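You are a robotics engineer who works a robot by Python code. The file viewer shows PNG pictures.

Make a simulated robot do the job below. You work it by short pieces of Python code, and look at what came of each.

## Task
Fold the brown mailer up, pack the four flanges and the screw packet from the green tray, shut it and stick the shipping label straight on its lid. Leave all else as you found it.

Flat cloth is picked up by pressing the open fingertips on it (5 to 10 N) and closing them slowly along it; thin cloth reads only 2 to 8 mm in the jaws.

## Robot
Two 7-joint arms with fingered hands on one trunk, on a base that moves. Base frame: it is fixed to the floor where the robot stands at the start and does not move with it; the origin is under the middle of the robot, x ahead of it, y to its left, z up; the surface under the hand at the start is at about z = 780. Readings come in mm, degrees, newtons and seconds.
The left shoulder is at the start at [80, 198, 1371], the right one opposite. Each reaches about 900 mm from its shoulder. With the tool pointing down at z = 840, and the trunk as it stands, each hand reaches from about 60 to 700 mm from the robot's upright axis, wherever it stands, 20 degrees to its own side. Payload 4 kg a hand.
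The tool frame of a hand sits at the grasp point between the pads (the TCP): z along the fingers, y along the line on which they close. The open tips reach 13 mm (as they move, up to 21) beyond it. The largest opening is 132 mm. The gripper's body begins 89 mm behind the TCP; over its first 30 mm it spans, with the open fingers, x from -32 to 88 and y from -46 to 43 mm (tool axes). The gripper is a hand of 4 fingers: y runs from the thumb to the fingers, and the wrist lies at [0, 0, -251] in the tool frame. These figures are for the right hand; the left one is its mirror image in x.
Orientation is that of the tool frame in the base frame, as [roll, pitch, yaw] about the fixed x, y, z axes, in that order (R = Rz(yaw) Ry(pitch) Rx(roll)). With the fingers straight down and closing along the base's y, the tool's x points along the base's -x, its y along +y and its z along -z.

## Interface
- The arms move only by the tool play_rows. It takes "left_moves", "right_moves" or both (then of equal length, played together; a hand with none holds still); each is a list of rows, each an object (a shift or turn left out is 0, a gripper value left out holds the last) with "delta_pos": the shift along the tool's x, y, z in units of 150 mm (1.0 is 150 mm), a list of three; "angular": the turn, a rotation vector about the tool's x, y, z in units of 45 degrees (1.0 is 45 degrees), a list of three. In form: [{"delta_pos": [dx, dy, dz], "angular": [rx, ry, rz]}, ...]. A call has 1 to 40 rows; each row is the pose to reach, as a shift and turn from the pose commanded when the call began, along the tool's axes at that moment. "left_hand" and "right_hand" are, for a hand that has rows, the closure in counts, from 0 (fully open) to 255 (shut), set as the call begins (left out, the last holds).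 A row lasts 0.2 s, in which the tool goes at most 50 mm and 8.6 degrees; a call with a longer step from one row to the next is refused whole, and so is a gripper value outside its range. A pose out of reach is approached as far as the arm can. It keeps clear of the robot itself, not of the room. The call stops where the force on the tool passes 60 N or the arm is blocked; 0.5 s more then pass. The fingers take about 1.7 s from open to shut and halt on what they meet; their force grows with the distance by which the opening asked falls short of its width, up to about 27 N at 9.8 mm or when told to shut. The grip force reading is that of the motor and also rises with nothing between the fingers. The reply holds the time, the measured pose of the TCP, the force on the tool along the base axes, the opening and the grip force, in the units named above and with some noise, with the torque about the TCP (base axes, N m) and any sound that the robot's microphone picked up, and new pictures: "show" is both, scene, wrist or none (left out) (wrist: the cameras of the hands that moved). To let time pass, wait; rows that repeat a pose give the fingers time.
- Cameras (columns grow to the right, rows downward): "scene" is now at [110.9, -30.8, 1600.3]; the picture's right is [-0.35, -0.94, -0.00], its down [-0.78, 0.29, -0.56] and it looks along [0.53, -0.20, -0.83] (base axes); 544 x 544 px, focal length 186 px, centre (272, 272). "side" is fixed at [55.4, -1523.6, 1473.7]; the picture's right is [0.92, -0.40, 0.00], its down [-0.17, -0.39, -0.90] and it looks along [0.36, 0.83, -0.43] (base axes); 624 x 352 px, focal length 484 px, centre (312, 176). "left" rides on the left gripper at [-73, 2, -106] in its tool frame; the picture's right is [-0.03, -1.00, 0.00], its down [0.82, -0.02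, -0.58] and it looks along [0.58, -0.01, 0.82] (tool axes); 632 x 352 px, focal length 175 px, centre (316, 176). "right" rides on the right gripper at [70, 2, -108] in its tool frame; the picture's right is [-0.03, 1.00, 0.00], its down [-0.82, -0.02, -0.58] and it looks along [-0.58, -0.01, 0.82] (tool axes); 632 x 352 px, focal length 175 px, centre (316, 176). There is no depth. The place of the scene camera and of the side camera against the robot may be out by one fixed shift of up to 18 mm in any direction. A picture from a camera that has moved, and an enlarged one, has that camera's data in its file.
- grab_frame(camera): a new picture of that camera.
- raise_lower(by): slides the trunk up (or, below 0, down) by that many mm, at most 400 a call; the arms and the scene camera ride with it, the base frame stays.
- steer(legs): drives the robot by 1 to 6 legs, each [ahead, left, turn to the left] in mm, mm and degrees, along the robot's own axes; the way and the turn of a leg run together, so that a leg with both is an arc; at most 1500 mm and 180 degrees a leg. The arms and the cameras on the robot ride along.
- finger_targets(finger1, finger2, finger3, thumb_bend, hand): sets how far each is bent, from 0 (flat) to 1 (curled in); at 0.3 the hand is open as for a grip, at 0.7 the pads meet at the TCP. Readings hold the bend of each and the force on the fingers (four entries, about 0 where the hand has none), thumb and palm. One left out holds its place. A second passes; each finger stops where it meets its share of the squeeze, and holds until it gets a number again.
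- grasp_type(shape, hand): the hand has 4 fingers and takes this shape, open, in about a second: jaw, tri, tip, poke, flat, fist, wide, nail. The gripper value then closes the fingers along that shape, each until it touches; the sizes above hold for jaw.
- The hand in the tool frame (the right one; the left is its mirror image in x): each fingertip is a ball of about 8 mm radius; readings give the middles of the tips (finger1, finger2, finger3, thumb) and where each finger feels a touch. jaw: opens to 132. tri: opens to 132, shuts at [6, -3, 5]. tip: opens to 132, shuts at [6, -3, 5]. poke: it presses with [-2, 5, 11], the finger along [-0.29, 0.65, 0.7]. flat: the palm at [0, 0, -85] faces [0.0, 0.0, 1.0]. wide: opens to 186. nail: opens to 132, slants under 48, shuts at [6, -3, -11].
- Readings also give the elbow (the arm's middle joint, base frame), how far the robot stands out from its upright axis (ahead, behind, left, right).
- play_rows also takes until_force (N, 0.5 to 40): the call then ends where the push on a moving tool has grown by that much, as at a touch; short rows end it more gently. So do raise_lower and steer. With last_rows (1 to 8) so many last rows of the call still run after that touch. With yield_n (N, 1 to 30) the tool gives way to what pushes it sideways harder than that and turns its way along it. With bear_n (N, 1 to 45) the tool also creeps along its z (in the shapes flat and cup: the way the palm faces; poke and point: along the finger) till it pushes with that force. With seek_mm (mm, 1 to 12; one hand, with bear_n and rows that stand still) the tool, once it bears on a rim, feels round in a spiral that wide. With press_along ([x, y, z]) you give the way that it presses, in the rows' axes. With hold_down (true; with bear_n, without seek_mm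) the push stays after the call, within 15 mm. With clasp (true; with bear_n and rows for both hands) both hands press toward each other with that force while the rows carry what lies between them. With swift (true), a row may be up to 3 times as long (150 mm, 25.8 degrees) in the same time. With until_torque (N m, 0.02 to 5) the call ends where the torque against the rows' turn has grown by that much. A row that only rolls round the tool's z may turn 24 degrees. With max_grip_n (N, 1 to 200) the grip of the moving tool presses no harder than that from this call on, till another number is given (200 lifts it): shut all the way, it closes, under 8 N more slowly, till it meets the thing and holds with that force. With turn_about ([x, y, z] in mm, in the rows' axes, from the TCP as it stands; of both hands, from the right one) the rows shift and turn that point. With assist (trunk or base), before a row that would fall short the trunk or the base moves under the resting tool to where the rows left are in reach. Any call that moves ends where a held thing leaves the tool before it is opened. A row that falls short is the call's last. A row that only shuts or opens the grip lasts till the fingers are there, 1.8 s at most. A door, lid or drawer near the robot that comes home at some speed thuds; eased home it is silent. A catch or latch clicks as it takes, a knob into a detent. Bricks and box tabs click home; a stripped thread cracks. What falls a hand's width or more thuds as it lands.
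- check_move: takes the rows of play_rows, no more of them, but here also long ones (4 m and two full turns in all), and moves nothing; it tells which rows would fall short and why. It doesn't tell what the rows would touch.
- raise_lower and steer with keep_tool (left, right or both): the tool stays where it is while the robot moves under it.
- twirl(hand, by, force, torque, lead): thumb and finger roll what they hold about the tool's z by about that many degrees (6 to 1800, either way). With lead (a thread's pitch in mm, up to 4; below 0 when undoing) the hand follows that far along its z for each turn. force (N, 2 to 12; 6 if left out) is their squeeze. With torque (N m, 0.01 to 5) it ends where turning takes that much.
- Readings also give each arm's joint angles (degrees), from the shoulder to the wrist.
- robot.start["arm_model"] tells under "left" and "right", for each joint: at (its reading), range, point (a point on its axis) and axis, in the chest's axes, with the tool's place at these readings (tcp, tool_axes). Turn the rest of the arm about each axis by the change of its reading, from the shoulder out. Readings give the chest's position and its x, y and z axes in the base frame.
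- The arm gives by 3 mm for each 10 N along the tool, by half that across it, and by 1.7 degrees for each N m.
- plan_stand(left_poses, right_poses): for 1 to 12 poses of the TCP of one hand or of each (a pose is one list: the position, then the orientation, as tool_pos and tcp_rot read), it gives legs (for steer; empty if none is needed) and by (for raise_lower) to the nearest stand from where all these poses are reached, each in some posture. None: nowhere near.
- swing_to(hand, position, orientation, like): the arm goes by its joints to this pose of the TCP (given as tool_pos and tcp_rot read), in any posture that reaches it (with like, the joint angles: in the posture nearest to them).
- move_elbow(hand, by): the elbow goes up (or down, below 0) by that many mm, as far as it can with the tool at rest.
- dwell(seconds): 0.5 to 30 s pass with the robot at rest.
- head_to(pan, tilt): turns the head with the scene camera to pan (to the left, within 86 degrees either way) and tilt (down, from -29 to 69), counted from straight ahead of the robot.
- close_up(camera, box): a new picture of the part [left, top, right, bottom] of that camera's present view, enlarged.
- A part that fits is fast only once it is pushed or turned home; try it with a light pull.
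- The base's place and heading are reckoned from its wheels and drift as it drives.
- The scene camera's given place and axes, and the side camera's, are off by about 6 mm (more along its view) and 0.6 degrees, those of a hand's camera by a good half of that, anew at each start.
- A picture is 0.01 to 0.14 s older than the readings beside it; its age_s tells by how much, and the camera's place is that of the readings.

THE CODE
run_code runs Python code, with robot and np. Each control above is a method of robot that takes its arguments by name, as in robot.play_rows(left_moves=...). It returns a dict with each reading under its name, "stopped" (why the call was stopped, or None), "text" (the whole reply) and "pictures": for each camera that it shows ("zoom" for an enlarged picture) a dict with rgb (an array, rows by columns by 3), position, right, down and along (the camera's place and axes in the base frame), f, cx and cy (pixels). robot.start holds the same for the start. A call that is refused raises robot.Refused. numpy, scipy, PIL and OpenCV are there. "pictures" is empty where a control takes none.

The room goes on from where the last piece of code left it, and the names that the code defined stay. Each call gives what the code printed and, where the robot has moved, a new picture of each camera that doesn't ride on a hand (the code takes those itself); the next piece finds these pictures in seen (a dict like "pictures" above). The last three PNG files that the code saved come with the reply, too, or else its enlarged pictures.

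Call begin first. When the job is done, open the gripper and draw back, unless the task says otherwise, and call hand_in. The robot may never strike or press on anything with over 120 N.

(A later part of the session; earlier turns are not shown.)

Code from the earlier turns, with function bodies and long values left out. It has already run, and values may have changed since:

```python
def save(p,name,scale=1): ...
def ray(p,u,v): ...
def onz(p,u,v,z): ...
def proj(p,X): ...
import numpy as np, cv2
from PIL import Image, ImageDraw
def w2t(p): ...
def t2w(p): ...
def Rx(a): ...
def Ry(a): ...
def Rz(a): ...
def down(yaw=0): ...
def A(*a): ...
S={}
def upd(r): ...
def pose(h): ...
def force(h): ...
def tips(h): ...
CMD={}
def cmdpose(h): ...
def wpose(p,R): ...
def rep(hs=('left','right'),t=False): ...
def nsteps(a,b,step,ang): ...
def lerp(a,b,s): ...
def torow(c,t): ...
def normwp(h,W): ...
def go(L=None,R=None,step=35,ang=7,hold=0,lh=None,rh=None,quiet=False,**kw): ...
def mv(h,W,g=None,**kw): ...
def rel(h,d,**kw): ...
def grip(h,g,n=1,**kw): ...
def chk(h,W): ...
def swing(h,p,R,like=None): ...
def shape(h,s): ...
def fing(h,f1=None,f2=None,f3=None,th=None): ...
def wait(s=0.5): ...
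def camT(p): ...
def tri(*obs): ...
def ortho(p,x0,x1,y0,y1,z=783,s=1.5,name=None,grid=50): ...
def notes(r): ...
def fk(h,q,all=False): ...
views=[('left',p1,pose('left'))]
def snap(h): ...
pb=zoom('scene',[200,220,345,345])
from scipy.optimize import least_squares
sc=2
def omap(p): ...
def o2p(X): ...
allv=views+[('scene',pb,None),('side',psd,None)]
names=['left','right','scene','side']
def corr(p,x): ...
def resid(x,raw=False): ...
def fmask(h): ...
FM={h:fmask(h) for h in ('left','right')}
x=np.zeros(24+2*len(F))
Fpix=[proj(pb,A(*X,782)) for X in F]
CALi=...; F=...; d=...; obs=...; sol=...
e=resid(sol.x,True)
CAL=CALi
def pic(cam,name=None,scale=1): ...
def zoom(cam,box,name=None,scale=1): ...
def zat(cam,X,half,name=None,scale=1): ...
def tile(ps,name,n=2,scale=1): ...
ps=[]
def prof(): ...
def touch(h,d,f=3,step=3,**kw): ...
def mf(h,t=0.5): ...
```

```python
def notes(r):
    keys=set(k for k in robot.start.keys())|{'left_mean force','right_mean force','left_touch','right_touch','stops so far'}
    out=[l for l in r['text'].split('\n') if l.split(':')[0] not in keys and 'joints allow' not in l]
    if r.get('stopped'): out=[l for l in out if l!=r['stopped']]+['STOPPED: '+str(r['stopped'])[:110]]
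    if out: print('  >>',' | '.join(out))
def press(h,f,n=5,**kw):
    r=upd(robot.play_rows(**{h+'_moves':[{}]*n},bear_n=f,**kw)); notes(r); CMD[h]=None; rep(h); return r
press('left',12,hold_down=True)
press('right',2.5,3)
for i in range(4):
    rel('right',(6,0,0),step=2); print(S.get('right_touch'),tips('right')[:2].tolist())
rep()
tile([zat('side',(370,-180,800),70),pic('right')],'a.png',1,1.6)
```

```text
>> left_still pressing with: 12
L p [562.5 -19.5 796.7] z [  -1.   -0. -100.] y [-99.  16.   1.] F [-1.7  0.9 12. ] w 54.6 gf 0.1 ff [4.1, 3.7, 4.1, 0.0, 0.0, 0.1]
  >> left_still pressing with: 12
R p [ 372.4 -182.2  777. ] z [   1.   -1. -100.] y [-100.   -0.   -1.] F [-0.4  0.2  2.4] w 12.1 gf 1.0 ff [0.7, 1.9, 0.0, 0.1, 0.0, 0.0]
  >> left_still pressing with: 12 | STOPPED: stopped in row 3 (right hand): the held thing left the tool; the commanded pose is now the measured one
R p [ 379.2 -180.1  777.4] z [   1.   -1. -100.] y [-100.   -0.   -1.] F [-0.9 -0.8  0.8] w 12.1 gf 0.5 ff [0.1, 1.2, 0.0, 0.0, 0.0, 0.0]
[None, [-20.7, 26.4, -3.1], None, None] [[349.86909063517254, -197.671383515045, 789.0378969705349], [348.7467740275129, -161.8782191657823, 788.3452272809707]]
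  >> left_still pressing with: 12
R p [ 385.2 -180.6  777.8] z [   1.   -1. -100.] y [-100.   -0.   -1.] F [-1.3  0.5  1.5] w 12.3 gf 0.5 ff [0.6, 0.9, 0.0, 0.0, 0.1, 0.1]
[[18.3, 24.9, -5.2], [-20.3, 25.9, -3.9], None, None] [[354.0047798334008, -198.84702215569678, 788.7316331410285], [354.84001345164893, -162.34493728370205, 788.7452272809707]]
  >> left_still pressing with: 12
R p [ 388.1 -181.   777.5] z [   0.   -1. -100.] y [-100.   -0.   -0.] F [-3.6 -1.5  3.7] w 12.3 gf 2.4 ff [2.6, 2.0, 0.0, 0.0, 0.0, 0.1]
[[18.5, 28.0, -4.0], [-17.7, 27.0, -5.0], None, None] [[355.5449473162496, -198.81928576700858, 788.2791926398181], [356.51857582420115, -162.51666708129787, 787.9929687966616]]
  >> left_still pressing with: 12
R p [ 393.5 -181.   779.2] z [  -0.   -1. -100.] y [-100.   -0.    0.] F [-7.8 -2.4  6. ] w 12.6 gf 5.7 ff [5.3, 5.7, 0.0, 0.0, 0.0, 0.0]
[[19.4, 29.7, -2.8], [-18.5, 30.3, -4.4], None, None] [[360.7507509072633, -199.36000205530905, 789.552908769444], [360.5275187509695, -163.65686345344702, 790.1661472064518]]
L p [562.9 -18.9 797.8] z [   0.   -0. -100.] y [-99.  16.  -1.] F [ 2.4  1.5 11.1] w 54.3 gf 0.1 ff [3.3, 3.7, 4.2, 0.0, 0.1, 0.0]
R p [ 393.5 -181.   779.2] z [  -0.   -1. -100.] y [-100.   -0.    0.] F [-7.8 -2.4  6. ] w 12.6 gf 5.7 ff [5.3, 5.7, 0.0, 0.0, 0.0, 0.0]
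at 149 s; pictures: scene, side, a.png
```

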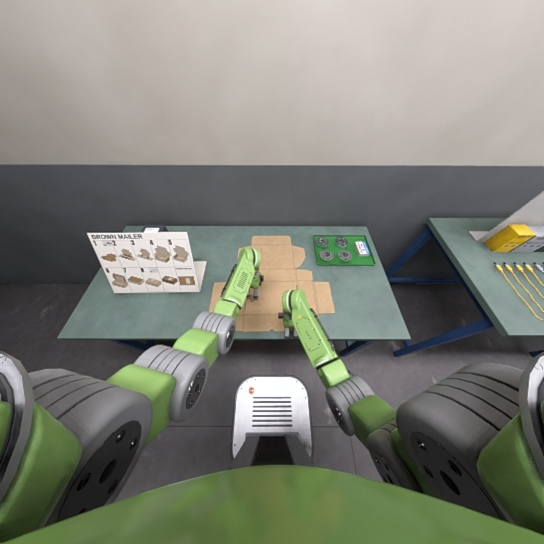

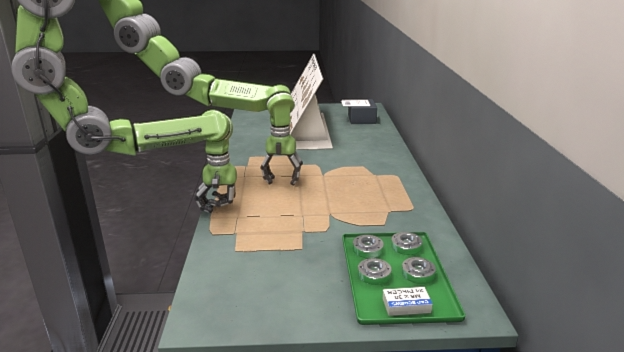

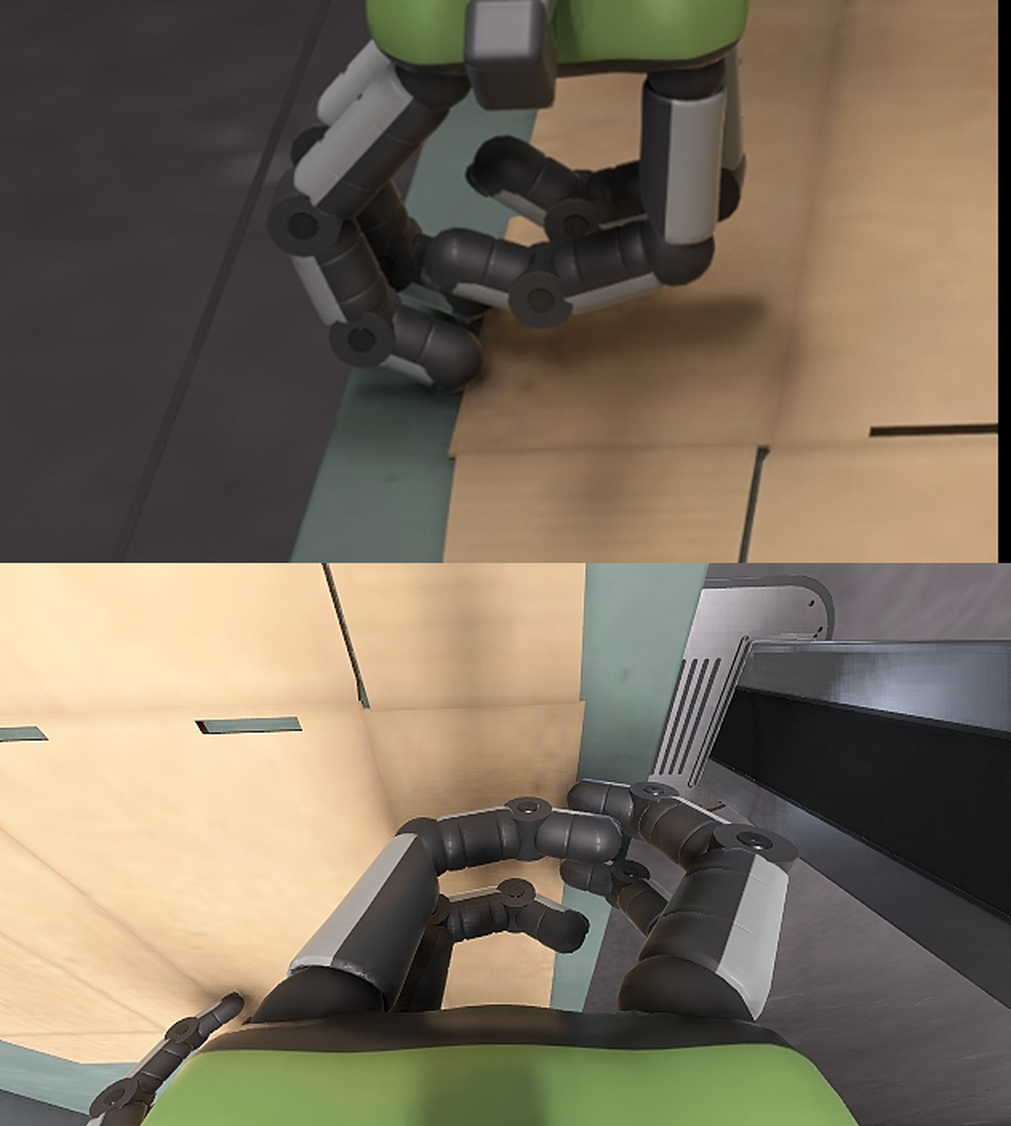

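```python
for i in range(4):
    rel('right',(-0.5 if i==0 else 0.3,0,2.5),step=1.3); print(S.get('right_touch'),tips('right')[:2].round(1).tolist())
tile([zat('side',(370,-180,800),70),pic('right')],'a.png',1,1.6)
```

```text
>> left_still pressing with: 12
R p [ 394.1 -180.1  780.5] z [   0.   -0. -100.] y [-100.   -1.   -0.] F [-5.9 -2.   2. ] w 13.1 gf 3.6 ff [3.1, 3.7, 0.0, 0.0, 0.0, 0.0]
[[18.8, 30.9, -1.5], [-18.9, 30.7, -2.6], None, None] [[360.6, -198.9, 790.6], [361.0, -162.5, 790.4]]
  >> left_still pressing with: 12
R p [ 393.7 -182.   781.6] z [   1.   -1. -100.] y [-100.   -0.   -1.] F [-3.1  0.1 -1. ] w 13.0 gf 1.3 ff [1.4, 1.8, 0.0, 0.0, 0.1, 0.1]
[[17.3, 28.1, -1.8], [-21.8, 29.0, -1.7], None, None] [[361.9, -200.7, 791.6], [361.3, -164.1, 790.8]]
  >> left_still pressing with: 12
R p [ 396.  -182.1  785.2] z [   0.   -1. -100.] y [-100.   -0.   -0.] F [-3.2 -1.   0.2] w 13.0 gf 1.5 ff [1.5, 1.8, 0.1, 0.0, 0.0, 0.0]
[[14.7, 28.6, -2.6], [-23.3, 28.7, -2.2], None, None] [[364.2, -200.8, 795.3], [363.6, -164.2, 794.5]]
  >> left_still pressing with: 12 | STOPPED: stopped in row 2 (right hand): the held thing left the tool; the commanded pose is now the measured one
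R p [ 398.  -181.1  787.9] z [   1.   -1. -100.] y [-100.   -0.   -1.] F [-0.2  0.7 -0.2] w 12.2 gf 0.0 ff [0.0, 0.0, 0.1, 0.0, 0.0, 0.1]
[[14.7, 28.6, -2.6], [-23.3, 28.7, -2.2], None, None] [[368.1, -198.8, 798.7], [367.5, -163.1, 797.5]]
at 153 s; pictures: scene, side, a.png
```

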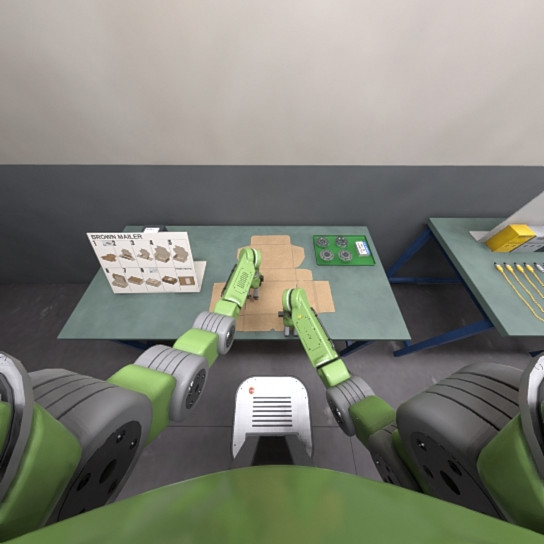

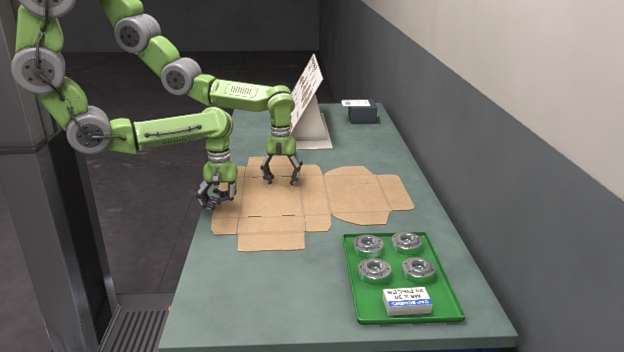

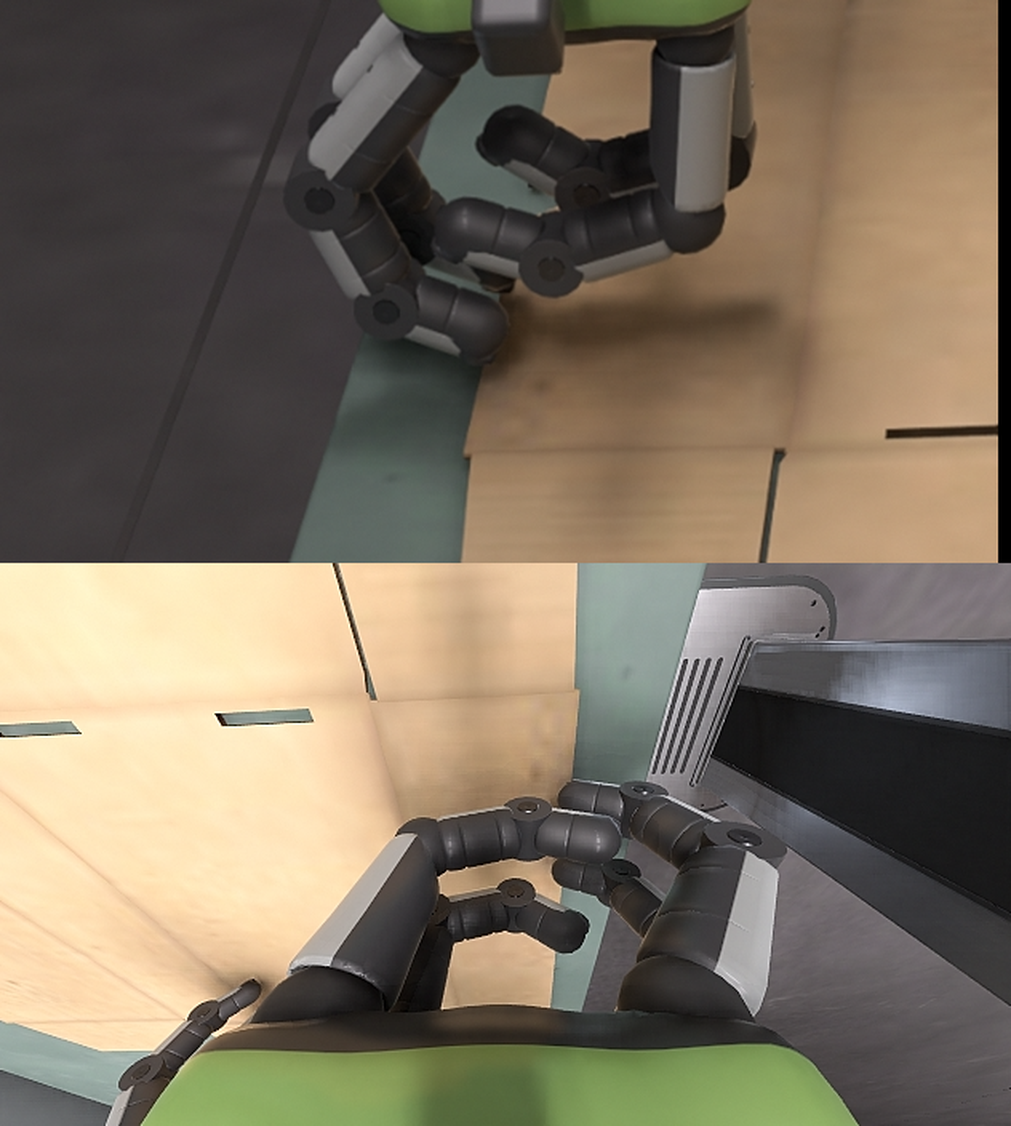

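```python
go(L=pose('left')[0]+A(0,0,40),R=pose('right')[0]+A(-15,0,40))
BOX=dict(c=A(527,-102),yaw=-0.4)
ANG=dict(F=0,B=0,lid=0,tuck=0,FL=0,FR=0,BL=0,BR=0,L=0,R=0,L2=0,R2=0,L3=0,R3=0,WL=0,WR=0)
ZB=782.
def b2t(p): 
    p=np.array(p,float); return p@Rz(BOX['yaw']).T+A(BOX['c'][0],BOX['c'][1],0)
def t2b(p): return (np.array(p,float)-A(BOX['c'][0],BOX['c'][1],0))@Rz(BOX['yaw'])
def bR(R): return Rz(BOX['yaw'])@R
def panels(a=None):
    a={**ANG,**(a or {})}; P={}
    def child(fr,off,turn,ang):  # frame: origin on hinge, x outward, z inner face
        o,R=fr; return o+R@A(*off,0), R@Rz(turn)@Ry(-ang)
    def put(n,fr,pts): P[n]=np.array([fr[0]+fr[1]@A(*q,0) for q in pts])
    def rect(l,w,w2=None): w2=w2 or w; return [(0,-w),(l,-w2),(l,w2),(0,w)]
    b=(b2t((0,0,ZB)),Rz(BOX['yaw'])); put('base',b,[(-89,-134),(89,-134),(89,134),(-89,134)])
    for sx in (-1,1):
        for sy in (-1,1): put('slot%d%d'%(sx,sy),b,[(sx*29,sy*124.5),(sx*65.5,sy*124.5),(sx*65.5,sy*129),(sx*29,sy*129)])
    for n,s in (('F',-1),('B',1)):
        w=child(b,(89*s,0),0 if s>0 else 180,a[n]); put(n,w,rect(78,130))
        for m,t in (('L',1),('R',-1)):
            k=t*s; f=child(w,(0,129.5*k),90*k,a[n+m]); put(n+m,f,[(0,-k*3),(84,-k*3),(84,-k*60),(60,-k*72),(0,-k*76)])
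        if n=='B':
            l=child(w,(78,0),0,a['lid']); put('lid',l,rect(174,122))
            put('tuck',child(l,(174,0),0,a['tuck']),[(0,-118),(58,-118),(69,-113),(73,-102),(73,102),(69,113),(58,118),(0,118)])
            for m,k in (('L',1),('R',-1)):
                put('W'+m,child(l,(0,122*k),90*k,a['W'+m]),[(0,-k*3),(20,-k*9),(40,-k*30),(69,-k*78),(69,-k*144),(0,-k*169)])
    for m,k in (('L',1),('R',-1)):
        w=child(b,(0,134*k),90*k,a[m]); put(m,w,rect(78,91))
        s=child(w,(78,0),0,a[m+'2']); put(m+'2',s,rect(8,87))
        put(m+'3',child(s,(8,0),0,a[m+'3']),rect(74,86,84))
    return P
def overlay(p,a=None,name=None,scale=1.5,pts=None,only=None):
    im=Image.fromarray(p['rgb']); im=im.resize((int(im.width*scale),int(im.height*scale)),Image.LANCZOS); d=ImageDraw.Draw(im,'RGBA')
    for n,q in panels(a).items():
        if only and n not in only: continue
        if ((q-p['position'])@p['along']).min()<5: continue
        uv=[tuple(proj(p,x)*scale) for x in q]; d.line(uv+uv[:1],fill=(255,0,0,150),width=1)
    for x in (pts if pts is not None else []):
        u,v=proj(p,x)*scale; d.ellipse([u-3,v-3,u+3,v+3],outline=(0,255,255))
    if name: im.save(name)
    return im
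from scipy.optimize import minimize
from scipy.ndimage import map_coordinates
def brown(p):
    im=p['rgb'].astype('f4'); return np.clip(((im[...,0]-im[...,1])/(im.sum(-1)/3+20)+0.02)/0.14,0,1)
def fitflat(ps,names,dof=()):
    # fits box pose by the outline of the given panels against the table
    ms=[cv2.GaussianBlur(brown(p),(0,0),1.5) for p in ps]
    def cost(x,off):
        BOX['c']=x[:2];BOX['yaw']=x[2]/3; P=panels(); c=0
        for n in names:
            q=P[n]; cen=q.mean(0)
            for i in range(len(q)-1):
                t=np.linspace(.1,.9,max(3,int(np.linalg.norm(q[i+1]-q[i])/6)))[:,None]; e=q[i]+(q[i+1]-q[i])*t
                d=q[i+1]-q[i]; nn=(e[0]-cen); nn=nn-d*(nn@d)/(d@d); nn/=np.linalg.norm(nn)
                for p,m in zip(ps,ms):
                    for s in (1,-1):
                        X=e+nn*off*s-p['position']; al=X@p['along']
                        c+=s*map_coordinates(m,[p['cy']+p['f']*(X@p['down'])/al-.5,p['cx']+p['f']*(X@p['right'])/al-.5],order=1).sum()
        return c
    x=np.r_[BOX['c'],BOX['yaw']*3]
    for off in (14,6,2,1.2):
        x=minimize(cost,x,args=(off,),method='Nelder-Mead',options=dict(initial_simplex=np.vstack([x,x+np.eye(3)*off]),xatol=.05,fatol=.01)).x
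    cost(x,1); print('BOX',BOX)
p=zoom('scene',[200,220,345,345])
fitflat([p],['L3','R3','tuck','WL','WR','FL','FR','BL','BR'])
overlay(p,name='a.png',scale=1.8)
```

```text
L p [560.6 -18.7 835.9] z [  -0.   -0. -100.] y [-99.  16.   0.] F [-0.2 -0.2 -0.9] w 54.6 gf 0.0 ff [0.0, 0.0, 0.0, 0.0, 0.1, 0.1]
R p [ 382.  -180.7  828. ] z [   1.   -1. -100.] y [-100.   -0.   -1.] F [-0.2  0.2 -0.1] w 12.2 gf 0.0 ff [0.1, 0.0, 0.1, 0.0, 0.0, 0.1]
BOX {'c': array([ 532.5, -103.5]), 'yaw': np.float64(0.8760747261809497)}
at 155 s; pictures: scene, side, a.png
```

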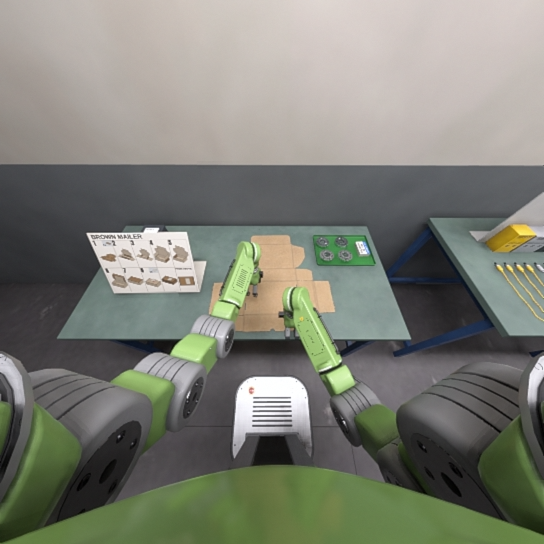

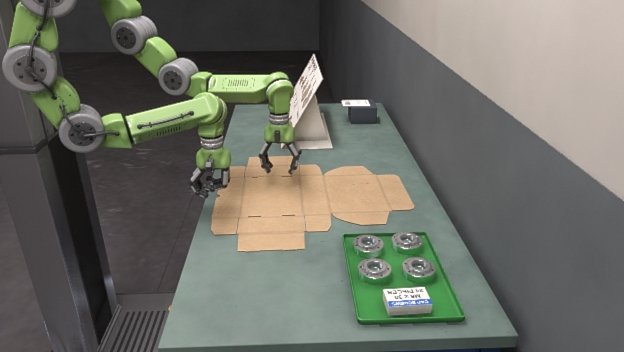

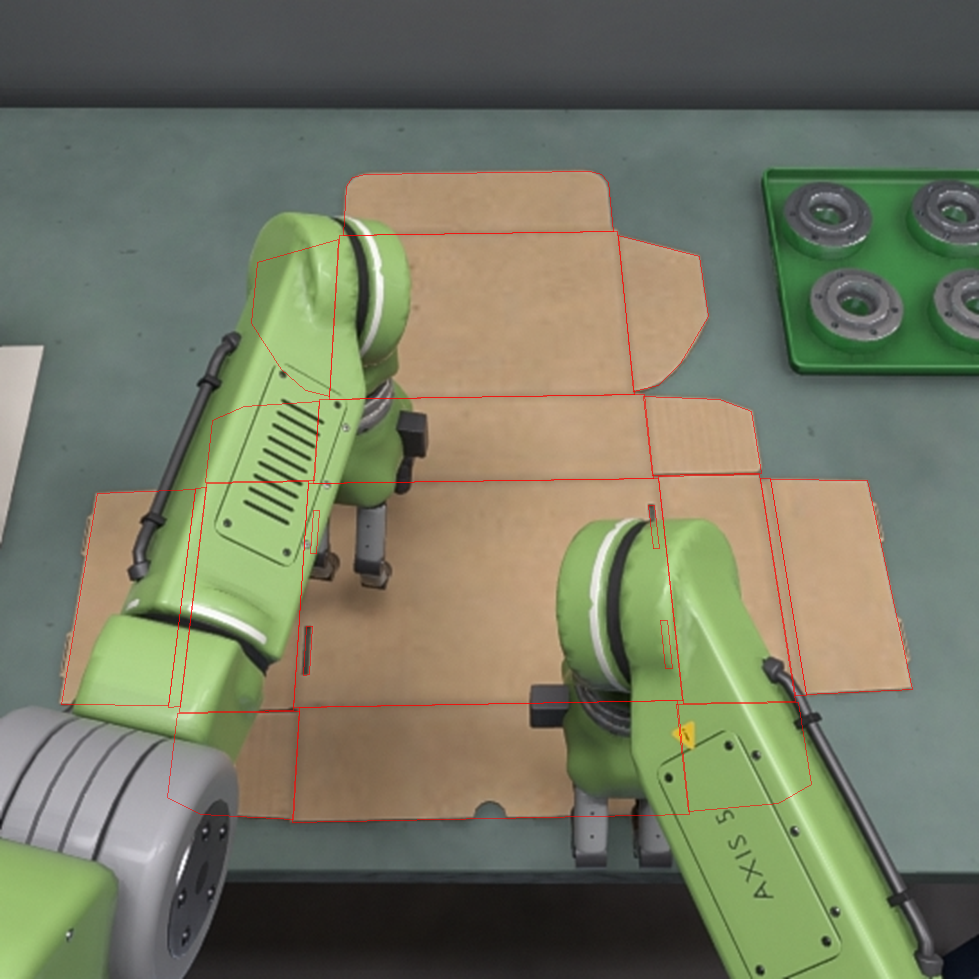

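```python
def B(x,y,z): return b2t((x,y,z))
def safe(L=None,R=None,**kw):
    a={}
    n=max(len(normwp(h,W)) for h,W in (('left',L),('right',R)) if W is not None)
    for h,W in (('left',L),('right',R)):
        if W is None: continue
        W=normwp(h,W); W=W+[W[-1]]*(n-len(W)); c=cmdpose(h); a[h+'_moves']=[torow(c,t) for t in W]
    r=robot.check_move(**a); 
    t=r['text']
    if kw.pop('verbose',False): print(t)
    if 'short' in t and 'none' not in t.lower().split('short')[0][-30:] and 'no row' not in t.lower():
        raise RuntimeError('check: '+t)
    r=go(L=L,R=R,**kw)
    if r['stopped'] and 'until_force' not in kw: raise RuntimeError('stopped')
    return r
r=robot.check_move(left_moves=[torow(cmdpose('left'),(B(45,-10,836),down(20)))]); print(r)
```

```text
{'stopped': None, 'text': 'every row is in reach\nleft fingertips at the last pose, as now bent (base frame): [[520.0, -272.0, 831.0], [484.0, -271.0, 831.0], [484.0, -342.0, 831.0], [520.0, -343.0, 831.0]]', 'every row is in reach': '', 'left fingertips at the last pose, as now bent (base frame)': [[520.0, -272.0, 831.0], [484.0, -271.0, 831.0], [484.0, -342.0, 831.0], [520.0, -343.0, 831.0]], 'pictures': {}}
at 155 s; pictures: scene, side
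```

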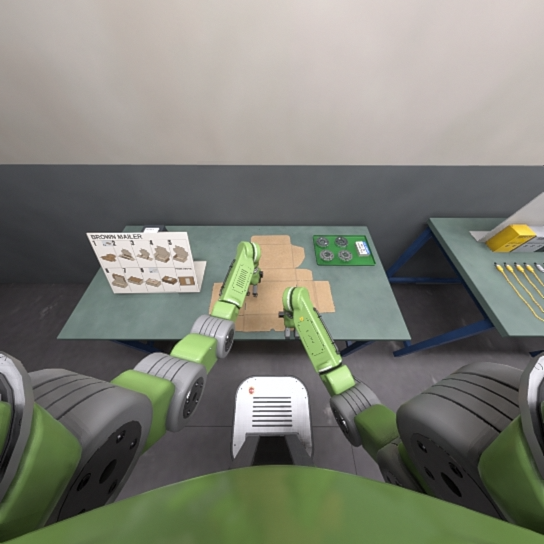

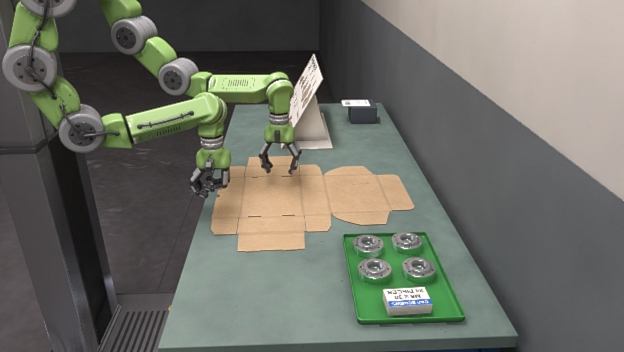

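```python
def safe(L=None,R=None,**kw):
    a={}
    n=max(len(normwp(h,W)) for h,W in (('left',L),('right',R)) if W is not None)
    for h,W in (('left',L),('right',R)):
        if W is None: continue
        W=normwp(h,W); W=W+[W[-1]]*(n-len(W)); c=cmdpose(h); a[h+'_moves']=[torow(c,t) for t in W]
    t=robot.check_move(**a)['text']
    if not t.startswith('every row is in reach'): raise RuntimeError('check: '+t)
    r=go(L=L,R=R,**kw)
    if r['stopped'] and 'until_force' not in kw and 'held thing' not in r['stopped']: raise RuntimeError('stopped')
    return r
def sv(h,W,g=None,**kw): return safe(L=W,lh=g,**kw) if h=='left' else safe(R=W,rh=g,**kw)
def at(tip,R,off): return (np.array(tip,float)-R@np.array(off,float),R)
safe(L=[(B(45,-5,830),down(15)),(B(45,-5,803),down(15))],lh=20)
press('left',28,8,hold_down=True)
NO=A(0,30.3,-11); Rr=bR(down(90))
safe(R=[at(B(-182,-45,820),Rr,NO),at(B(-182,-45,794),Rr,NO)])
touch('right',(0,0,-10),f=2,step=2); print(tips('right')[:2])
rel('right',(0,0,0.8),quiet=True)
touch('right',(25,0,0),f=8,step=2); print(t2b(tips('right')[:2]),mf('right')); rep()
```

```text
L p [ 577.5 -109.3  802.7] z [   0.   -0. -100.] y [-26.  97.  -0.] F [ 0.3 -0.8 -0.1] w 123.0 gf 0.0 ff [0.0, 0.0, 0.0, 0.0, 0.1, 0.1]
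  >> left_still pressing with: 28
L p [ 578.2 -109.5  795.9] z [   0.   -0. -100.] y [-26.  97.  -0.] F [-7.4  3.1 28. ] w 123.1 gf 0.1 ff [9.8, 5.6, 9.3, 0.0, 4.0, 0.1]
  >> left_still pressing with: 28
R p [ 383.9 -152.6  780.4] z [  -0.    0. -100.] y [-100.   -2.    0.] F [-0.   0.4 -1. ] w 12.2 gf 0.1 ff [0.1, 0.1, 0.0, 0.0, 0.1, 0.0]
  >> left_still pressing with: 28 | STOPPED: stopped in row 4 (right hand): the force on the tool changed by as much as was asked; the commanded pose now l
R p [ 384.1 -152.   776.8] z [  -0.    0. -100.] y [-100.   -2.    0.] F [-0.5 -0.1  0.6] w 12.2 gf 0.0 ff [0.0, 0.0, 0.1, 0.0, 0.0, 0.0]
[[ 355.3 -170.9  788. ]
 [ 354.1 -134.5  788. ]]
  >> left_still pressing with: 28
  >> left_still pressing with: 28 | STOPPED: stopped in row 10 (right hand): the force on the tool changed by as much as was asked; the commanded pose now 
R p [ 395.9 -152.6  778.5] z [  -0.    0. -100.] y [-100.   -2.    0.] F [-2.9  0.2  1. ] w 12.1 gf 2.5 ff [2.3, 2.2, 0.0, 0.0, 0.0, 0.0]
  >> left_still pressing with: 28
[[-169.3  -64.6  789. ]
 [-169.4  -29.2  788.7]] [-3.9  0.1  1.1]
L p [ 579.5 -109.9  796.5] z [   0.    0. -100.] y [-26.  97.   0.] F [-3.3  1.7 27.1] w 120.9 gf 0.0 ff [9.5, 6.4, 10.5, 0.0, 0.6, 0.1]
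R p [ 395.9 -152.6  778.5] z [  -0.    0. -100.] y [-100.   -2.    0.] F [-3.9  0.2  0. ] w 12.1 gf 2.3 ff [2.2, 2.2, 0.0, 0.1, 0.1, 0.0]
at 166 s; pictures: scene, side
```

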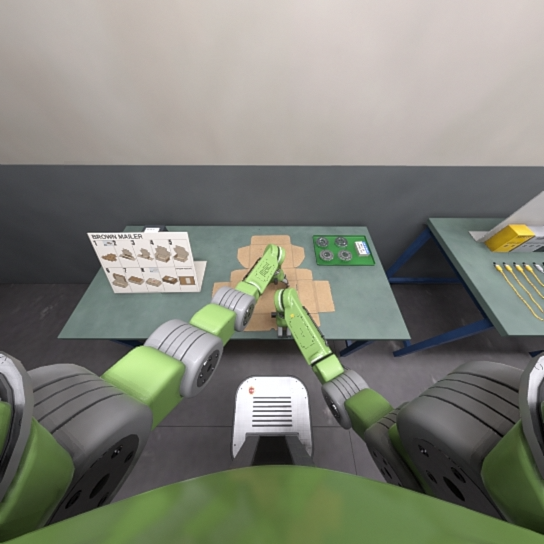

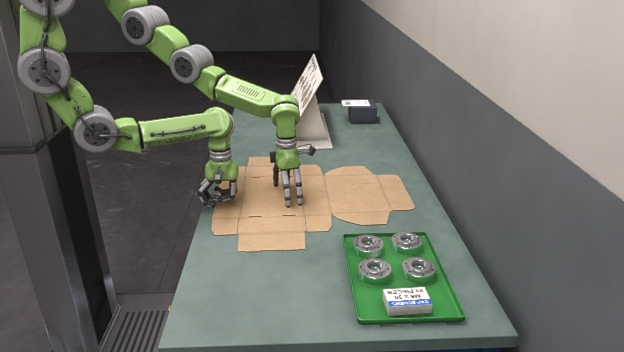

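```python
rel('right',(3.5,0,0),step=2)
p0,Rr=cmdpose('right'); print(p0)
def arcp(th,L=78): return p0+Rz(BOX['yaw'])@A(L*(1-np.cos(np.radians(th))),0,L*np.sin(np.radians(th)))
for a,b in [(0,4),(4,10),(10,18),(18,28)]:
    r=go(R=[arcp(t) for t in np.arange(a+2,b+.1,2)],quiet=True); f=force('right'); t=np.radians(b)
    print(b,'F',f,'rad',round(-f[0]*np.cos(t)+f[2]*np.sin(t),1),'tan',round(-f[0]*np.sin(t)-f[2]*np.cos(t),1),S['right_finger forces'],r.get('right_touch'))
    if r['stopped']: break
tile([zat('side',(390,-150,810),80),pic('right')],'a.png',1,1.6)
```

```text
>> left_still pressing with: 28
R p [ 397.4 -152.2  780.5] z [  -1.    0. -100.] y [-100.   -2.    1.] F [-6.6  1.3  3. ] w 12.7 gf 4.0 ff [3.8, 3.8, 0.0, 0.0, 0.0, 0.1]
[ 398.4 -152.2  779.6]
  >> left_still pressing with: 28
4 F [-5.3  0.6 -0.6] rad 5.3 tan 1.0 [2.9, 2.9, 0.0, 0.0, 0.1, 0.0] [[18.5, 30.1, -1.3], [-18.7, 30.6, -1.6], None, None]
  >> left_still pressing with: 28 | STOPPED: stopped in row 3 (right hand): the held thing left the tool; the commanded pose is now the measured one
10 F [ 1.1 -0.4  0.6] rad -1.0 tan -0.8 [0.0, 0.0, 0.1, 0.0, 0.0, 0.0] None
at 169 s; pictures: scene, side, a.png
```

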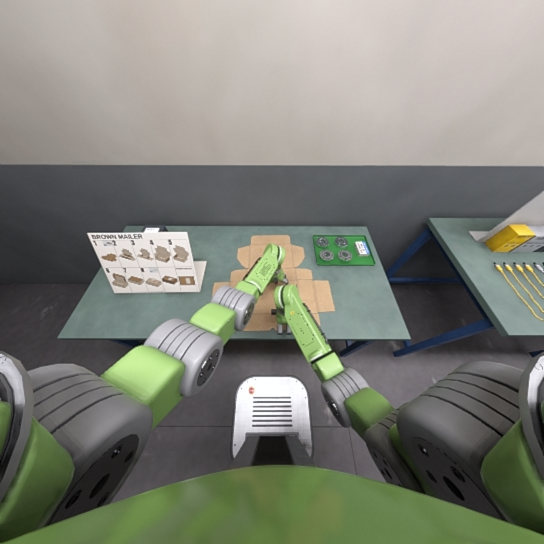

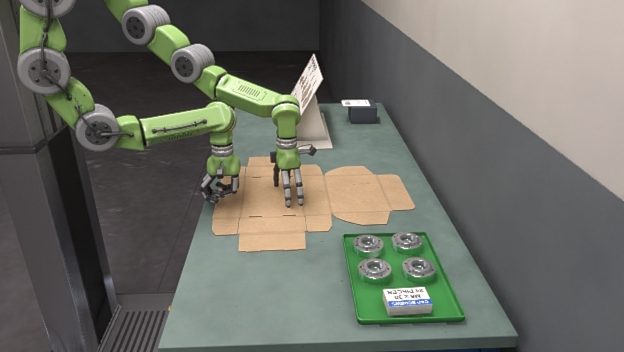

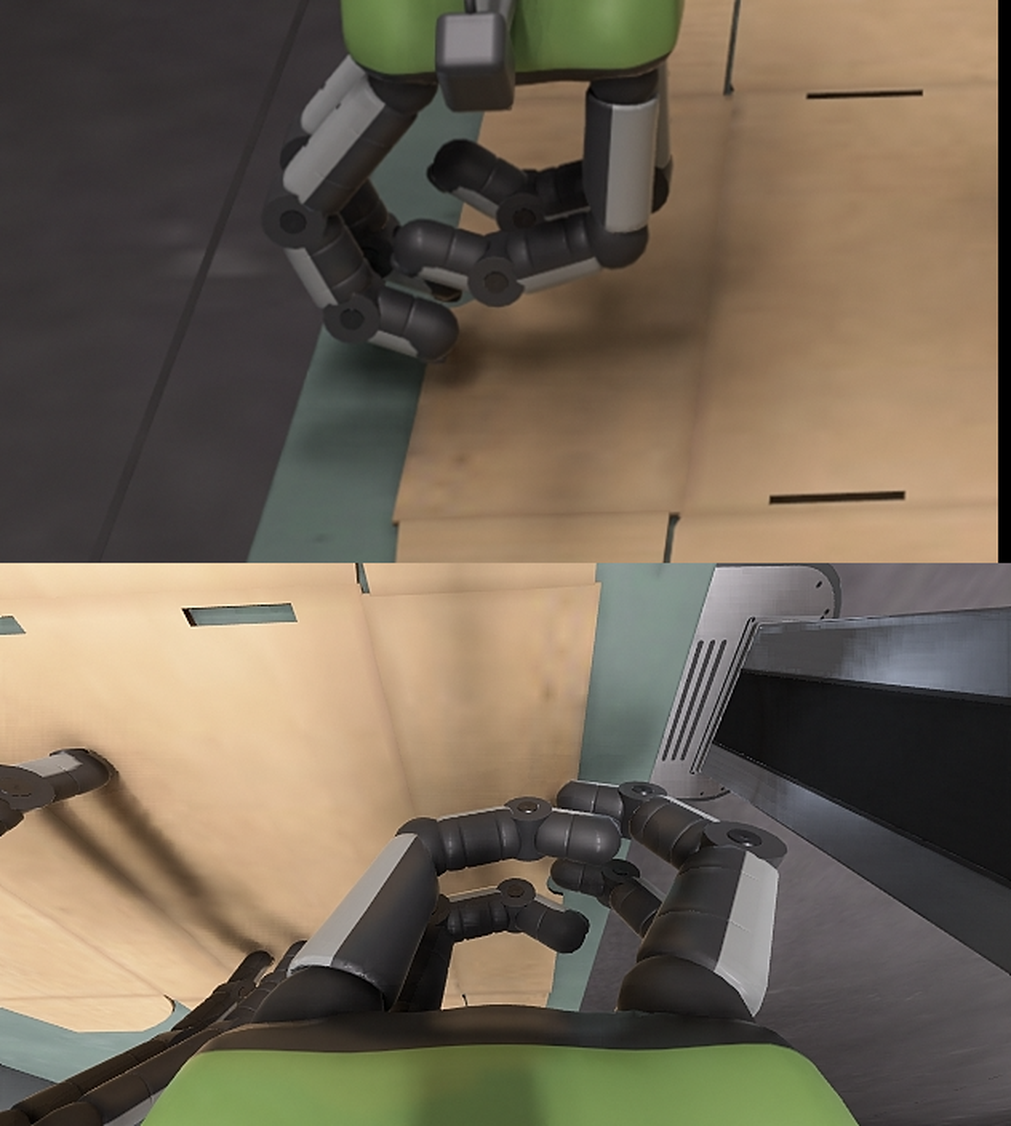

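```python
rel('right',(-20,0,25),quiet=True)
fing('right',f1=.45,f2=.45); wait(.5); print(S['right_fingertips'])
PO=np.mean(S['right_fingertips'][:2],0); PO[0]=0
p=zoom('scene',[200,220,345,345]); fitflat([p],['L3','R3','tuck','WL','WR','FL','FR','BL','BR'])
Rr=bR(down(90))
safe(R=[at(B(-184,-45,820),Rr,PO),at(B(-184,-45,794),Rr,PO)])
touch('right',(0,0,-10),f=2,step=2); print(tips('right')[:2])
rel('right',(0,0,0.5),quiet=True)
for i in range(6):
    r=rel('right',(7 if i==0 else 3,0,0),step=2,quiet=True); print(force('right'),t2b(tips('right')[:2]).round(1).tolist(),r.get('right_touch'))
    if force('right')[0]<-9: break
```

```text
>> left_still pressing with: 28
  >> left_still pressing with: 28
  >> left_still pressing with: 28
[[17.9, 46.2, 3.9], [-17.6, 48.0, 3.9], [-18.4, 21.9, -43.9], [17.9, 28.5, -38.2]]
BOX {'c': array([ 534. , -103.9]), 'yaw': np.float64(1.1322350991729222)}
  >> left_still pressing with: 28
R p [ 398.6 -151.4  797.1] z [  -0.    0. -100.] y [-100.   -2.    0.] F [-0.2 -0.3 -0.4] w 32.3 gf 0.1 ff [0.0, 0.0, 0.0, 0.1, 0.0, 0.0]
  >> left_still pressing with: 28 | STOPPED: stopped in row 3 (right hand): the force on the tool changed by as much as was asked; the commanded pose now l
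R p [ 397.6 -152.3  794.8] z [  -0.    0. -100.] y [-100.   -2.    0.] F [0.4 0.3 1.6] w 33.8 gf 0.4 ff [0.5, 0.6, 0.1, 0.0, 0.0, 0.0]
[[ 347.9 -171.   789. ]
 [ 348.1 -134.9  788.6]]
  >> left_still pressing with: 28 | STOPPED: stopped in row 1 (right hand): the held thing left the tool; the commanded pose is now the measured one
  >> left_still pressing with: 28
[0.9 0.2 0.8] [[-179.6, -64.3, 789.4], [-179.9, -27.9, 790.4]] [[20.5, 51.2, 14.4], None, None, None]
  >> left_still pressing with: 28
[-0.6 -0.3  1.2] [[-177.6, -61.7, 788.9], [-176.2, -27.2, 788.8]] [None, [-17.0, 52.0, 13.4], None, None]
  >> left_still pressing with: 28
[-0.8 -0.4  2. ] [[-175.4, -61.5, 788.7], [-174.0, -27.0, 788.6]] [[19.3, 51.6, 14.1], None, None, None]
  >> left_still pressing with: 28
[-0.9  0.2  1. ] [[-169.0, -63.0, 790.7], [-171.6, -26.3, 790.7]] [[17.9, 46.0, 11.1], [-17.3, 48.8, 13.2], None, None]
  >> left_still pressing with: 28
[-1.8 -0.3  4. ] [[-169.3, -63.6, 789.2], [-168.0, -27.4, 789.5]] [[18.9, 48.1, 13.5], [-17.9, 48.3, 12.2], None, None]
  >> left_still pressing with: 28 | STOPPED: stopped in row 2 (right hand): the held thing left the tool; the commanded pose is now the measured one
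[-0.5 -0.4  2.3] [[-165.7, -62.8, 790.0], [-166.9, -26.2, 790.9]] [[18.2, 49.2, 13.1], None, None, None]
at 181 s; pictures: scene, side, 211_zoom.png
```

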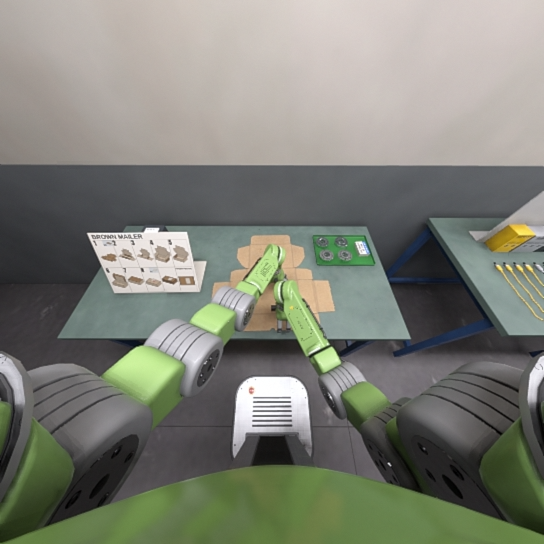

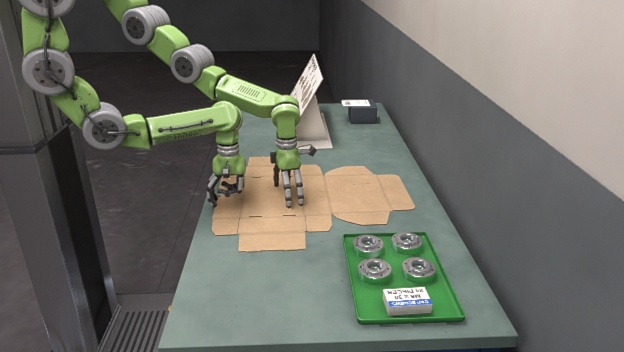

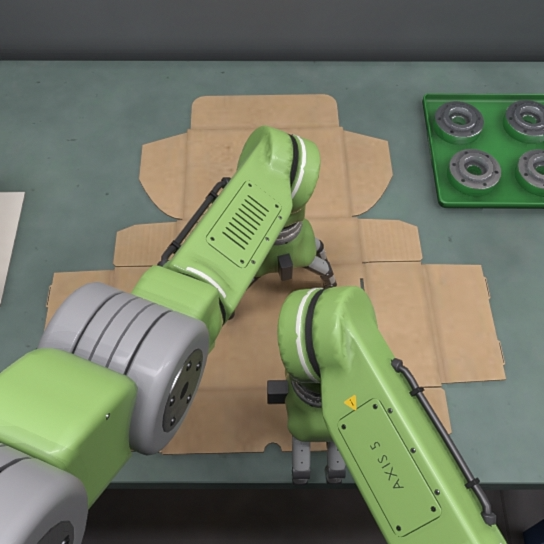

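```python
import time; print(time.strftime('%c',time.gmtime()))
go(L=pose('left')[0]+A(0,0,50),R=pose('right')[0]+A(-10,0,70))
safe(R=A(380,-330,900))
def drive(legs,**kw):
    r=upd(robot.steer(legs=legs,**kw)); notes(r); CMD.clear(); wait(0.7); print('robot',w2t(list(S['robot x, y, heading'][:2])+[0])[:2],S['robot x, y, heading'][2]); return r
drive([[-110,0,0]])
p=zoom('scene',[200,200,345,330]); fitflat([p],['L3','R3','tuck','WL','WR','FL','FR','BL','BR'])
safe(L=[(B(0,0,830),down(15)),(B(0,0,803),down(15))])
press('left',10,6,hold_down=True)
p0,R_=cmdpose('left')
d=A(380,-102,0)-A(*BOX['c'],0)
go(L=(p0+d,Rz(-BOX['yaw'])@R_),step=8,bear_n=10)
p=zoom('scene',[195,220,350,360]); BOX['c']=A(380,-102); BOX['yaw']=0
fitflat([p],['L3','R3','tuck','WL','WR','BL','BR']); overlay(p,name='a.png')
```

```text
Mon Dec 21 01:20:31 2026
L p [ 577.1 -107.2  838.3] z [   0.   -0. -100.] y [-26.  97.  -0.] F [-1.1  0.   0.2] w 119.9 gf 0.0 ff [0.1, 0.1, 0.1, 0.0, 0.1, 0.0]
R p [ 406.5 -150.7  864.8] z [  -1.    0. -100.] y [-100.   -2.    1.] F [-0.5  0.7  0.8] w 32.6 gf 0.0 ff [0.0, 0.1, 0.0, 0.1, 0.1, 0.1]
R p [ 377.4 -329.4  899.3] z [  -1.    0. -100.] y [-100.   -2.    1.] F [ 0.4  0.1 -1. ] w 32.6 gf 0.2 ff [0.0, 0.0, 0.1, 0.1, 0.1, 0.0]
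robot [-100.8 -106.4] -20.6
BOX {'c': array([ 534.9, -102.1]), 'yaw': np.float64(1.1362966861796402)}
Traceback (most recent call last):
  File "code24", line 9, in <module>
    safe(L=[(B(0,0,830),down(15)),(B(0,0,803),down(15))])
    ~~~~^^^^^^^^^^^^^^^^^^^^^^^^^^^^^^^^^^^^^^^^^^^^^^^^^
  File "code21", line 9, in safe
    if not t.startswith('every row is in reach'): raise RuntimeError('check: '+t)
                                                  ^^^^^^^^^^^^^^^^^^^^^^^^^^^^^^^
RuntimeError: check: left hand would fall short: row 1, 2 (row 1: the arm is stretched; short by 19.0 mm and 0.0 degrees; the last pose is in reach with the trunk moved by -100.0 mm; with assist the robot looks for a place from which the rows are in reach)
left fingertips at the last pose, as now bent (base frame): [[491.0, -216.0, 798.0], [455.0, -213.0, 798.0], [442.0, -348.0, 798.0], [478.0, -353.0, 798.0]]
at 187 s; pictures: scene, side, 228_zoom.png
```

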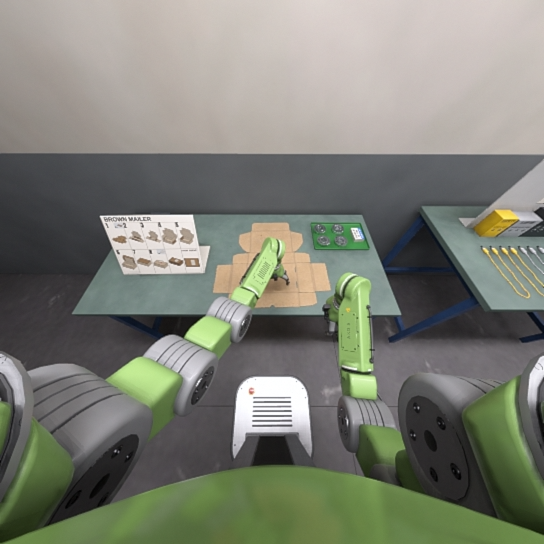

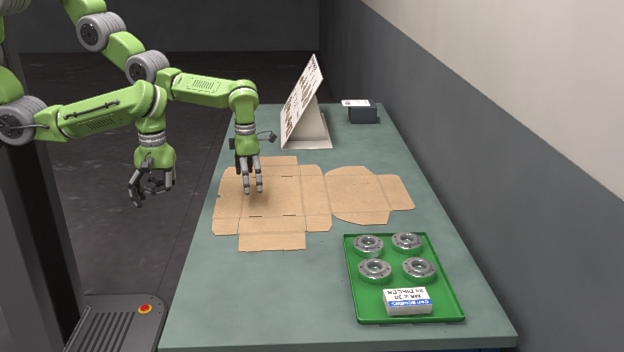

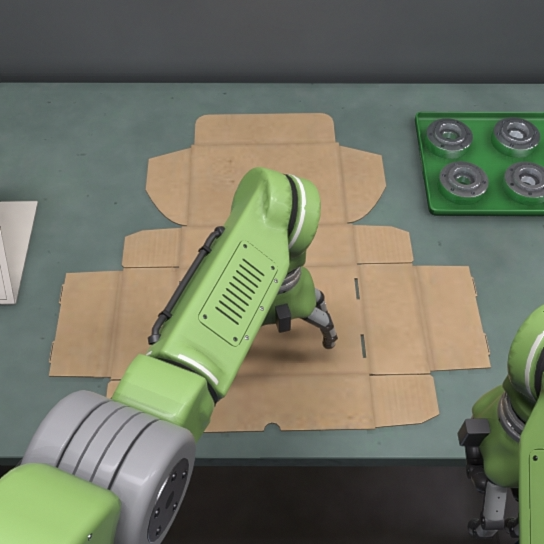

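```python
def trunk(by,**kw):
    r=upd(robot.raise_lower(by=by,**kw)); notes(r); CMD.clear(); wait(.5); print('chest',w2t(S['chest position'])); return r
trunk(-90,keep_tool='both'); rep()
safe(L=[(B(0,0,830),down(15)),(B(0,0,803),down(15))])
press('left',10,6,hold_down=True)
p0,R_=cmdpose('left')
d=A(380,-102,0)-A(*BOX['c'],0)
go(L=(p0+d,Rz(-BOX['yaw'])@R_),step=8,bear_n=10)
p=zoom('scene',[185,210,360,360]); BOX['c']=A(380,-102); BOX['yaw']=0
fitflat([p],['L3','R3','tuck','WL','WR','BL','BR']); overlay(p,name='a.png')
```

```text
>> right hand out of reach, approached as far as the arm can: row 1
chest [ -97.6 -103.1 1339.3]
L p [ 467.7 -107.6  839.4] z [   0.   -0. -100.] y [-26.  97.  -0.] F [ 1.  -0.4 -0.6] w 119.9 gf 0.0 ff [0.0, 0.0, 0.0, 0.0, 0.1, 0.0]
R p [ 269.8 -328.5  898.9] z [  -1.    1. -100.] y [-100.   -2.    1.] F [ 0.9 -0.1 -0.5] w 32.6 gf 0.1 ff [0.0, 0.0, 0.0, 0.1, 0.1, 0.1]
Traceback (most recent call last):
  File "code25", line 5, in <module>
    safe(L=[(B(0,0,830),down(15)),(B(0,0,803),down(15))])
    ~~~~^^^^^^^^^^^^^^^^^^^^^^^^^^^^^^^^^^^^^^^^^^^^^^^^^
  File "code21", line 9, in safe
    if not t.startswith('every row is in reach'): raise RuntimeError('check: '+t)
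                                                  ^^^^^^^^^^^^^^^^^^^^^^^^^^^^^^^
RuntimeError: check: left hand would fall short: row 2 (row 2: the arm is stretched; short by 10.0 mm and 0.0 degrees; the last pose is in reach with the trunk moved by -50.0 mm; with assist the robot looks for a place from which the rows are in reach)
left fingertips at the last pose, as now bent (base frame): [[491.0, -214.0, 798.0], [455.0, -211.0, 798.0], [442.0, -347.0, 798.0], [478.0, -351.0, 798.0]]
at 191 s; pictures: scene, side
```

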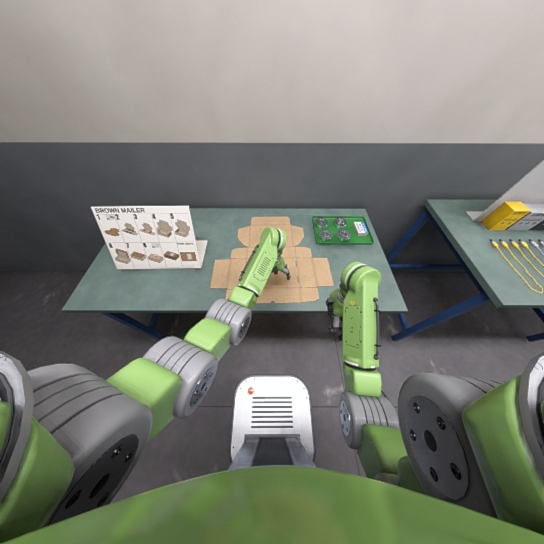

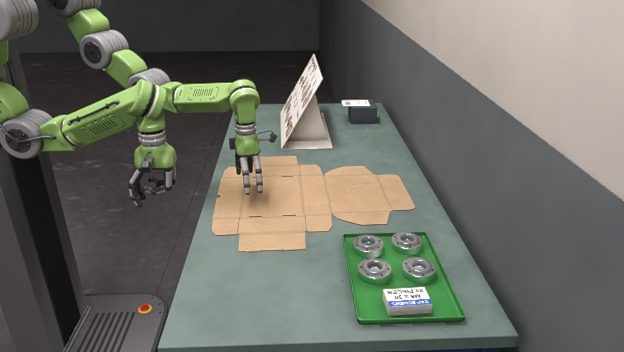

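```python
safe(L=[(B(-35,0,830),down(15)),(B(-35,0,803),down(15))])
press('left',10,6,hold_down=True)
p0,R_=cmdpose('left')
d=A(380,-102,0)-A(*BOX['c'],0)
go(L=(p0+d,Rz(-BOX['yaw'])@R_),step=8,bear_n=10)
p=zoom('scene',[185,210,360,360]); BOX['c']=A(380,-102); BOX['yaw']=0
fitflat([p],['L3','R3','tuck','WL','WR','BL','BR']); overlay(p,name='a.png')
```

```text
L p [ 498.6 -101.9  804.5] z [  -0.    0. -100.] y [-26.  97.   0.] F [0.  0.4 0.7] w 119.9 gf 0.1 ff [0.1, 0.0, 0.1, 0.1, 0.0, 0.1]
  >> left_still pressing with: 10
L p [ 500.7 -103.5  796.1] z [   0.   -0. -100.] y [-26.  97.  -0.] F [-2.5  1.3 11.4] w 122.7 gf 0.0 ff [1.1, 4.2, 0.4, 0.0, 6.2, 0.0]
L p [ 346.9 -102.2  795.1] z [   1.   -0. -100.] y [-24.  97.  -0.] F [ 3.6 -0.6 10.8] w 121.4 gf 0.0 ff [1.0, 4.7, 4.0, 0.0, 1.1, 0.1]
BOX {'c': array([ 424.1, -104.7]), 'yaw': np.float64(12.688409032666947)}
at 198 s; pictures: scene, side, a.png
```

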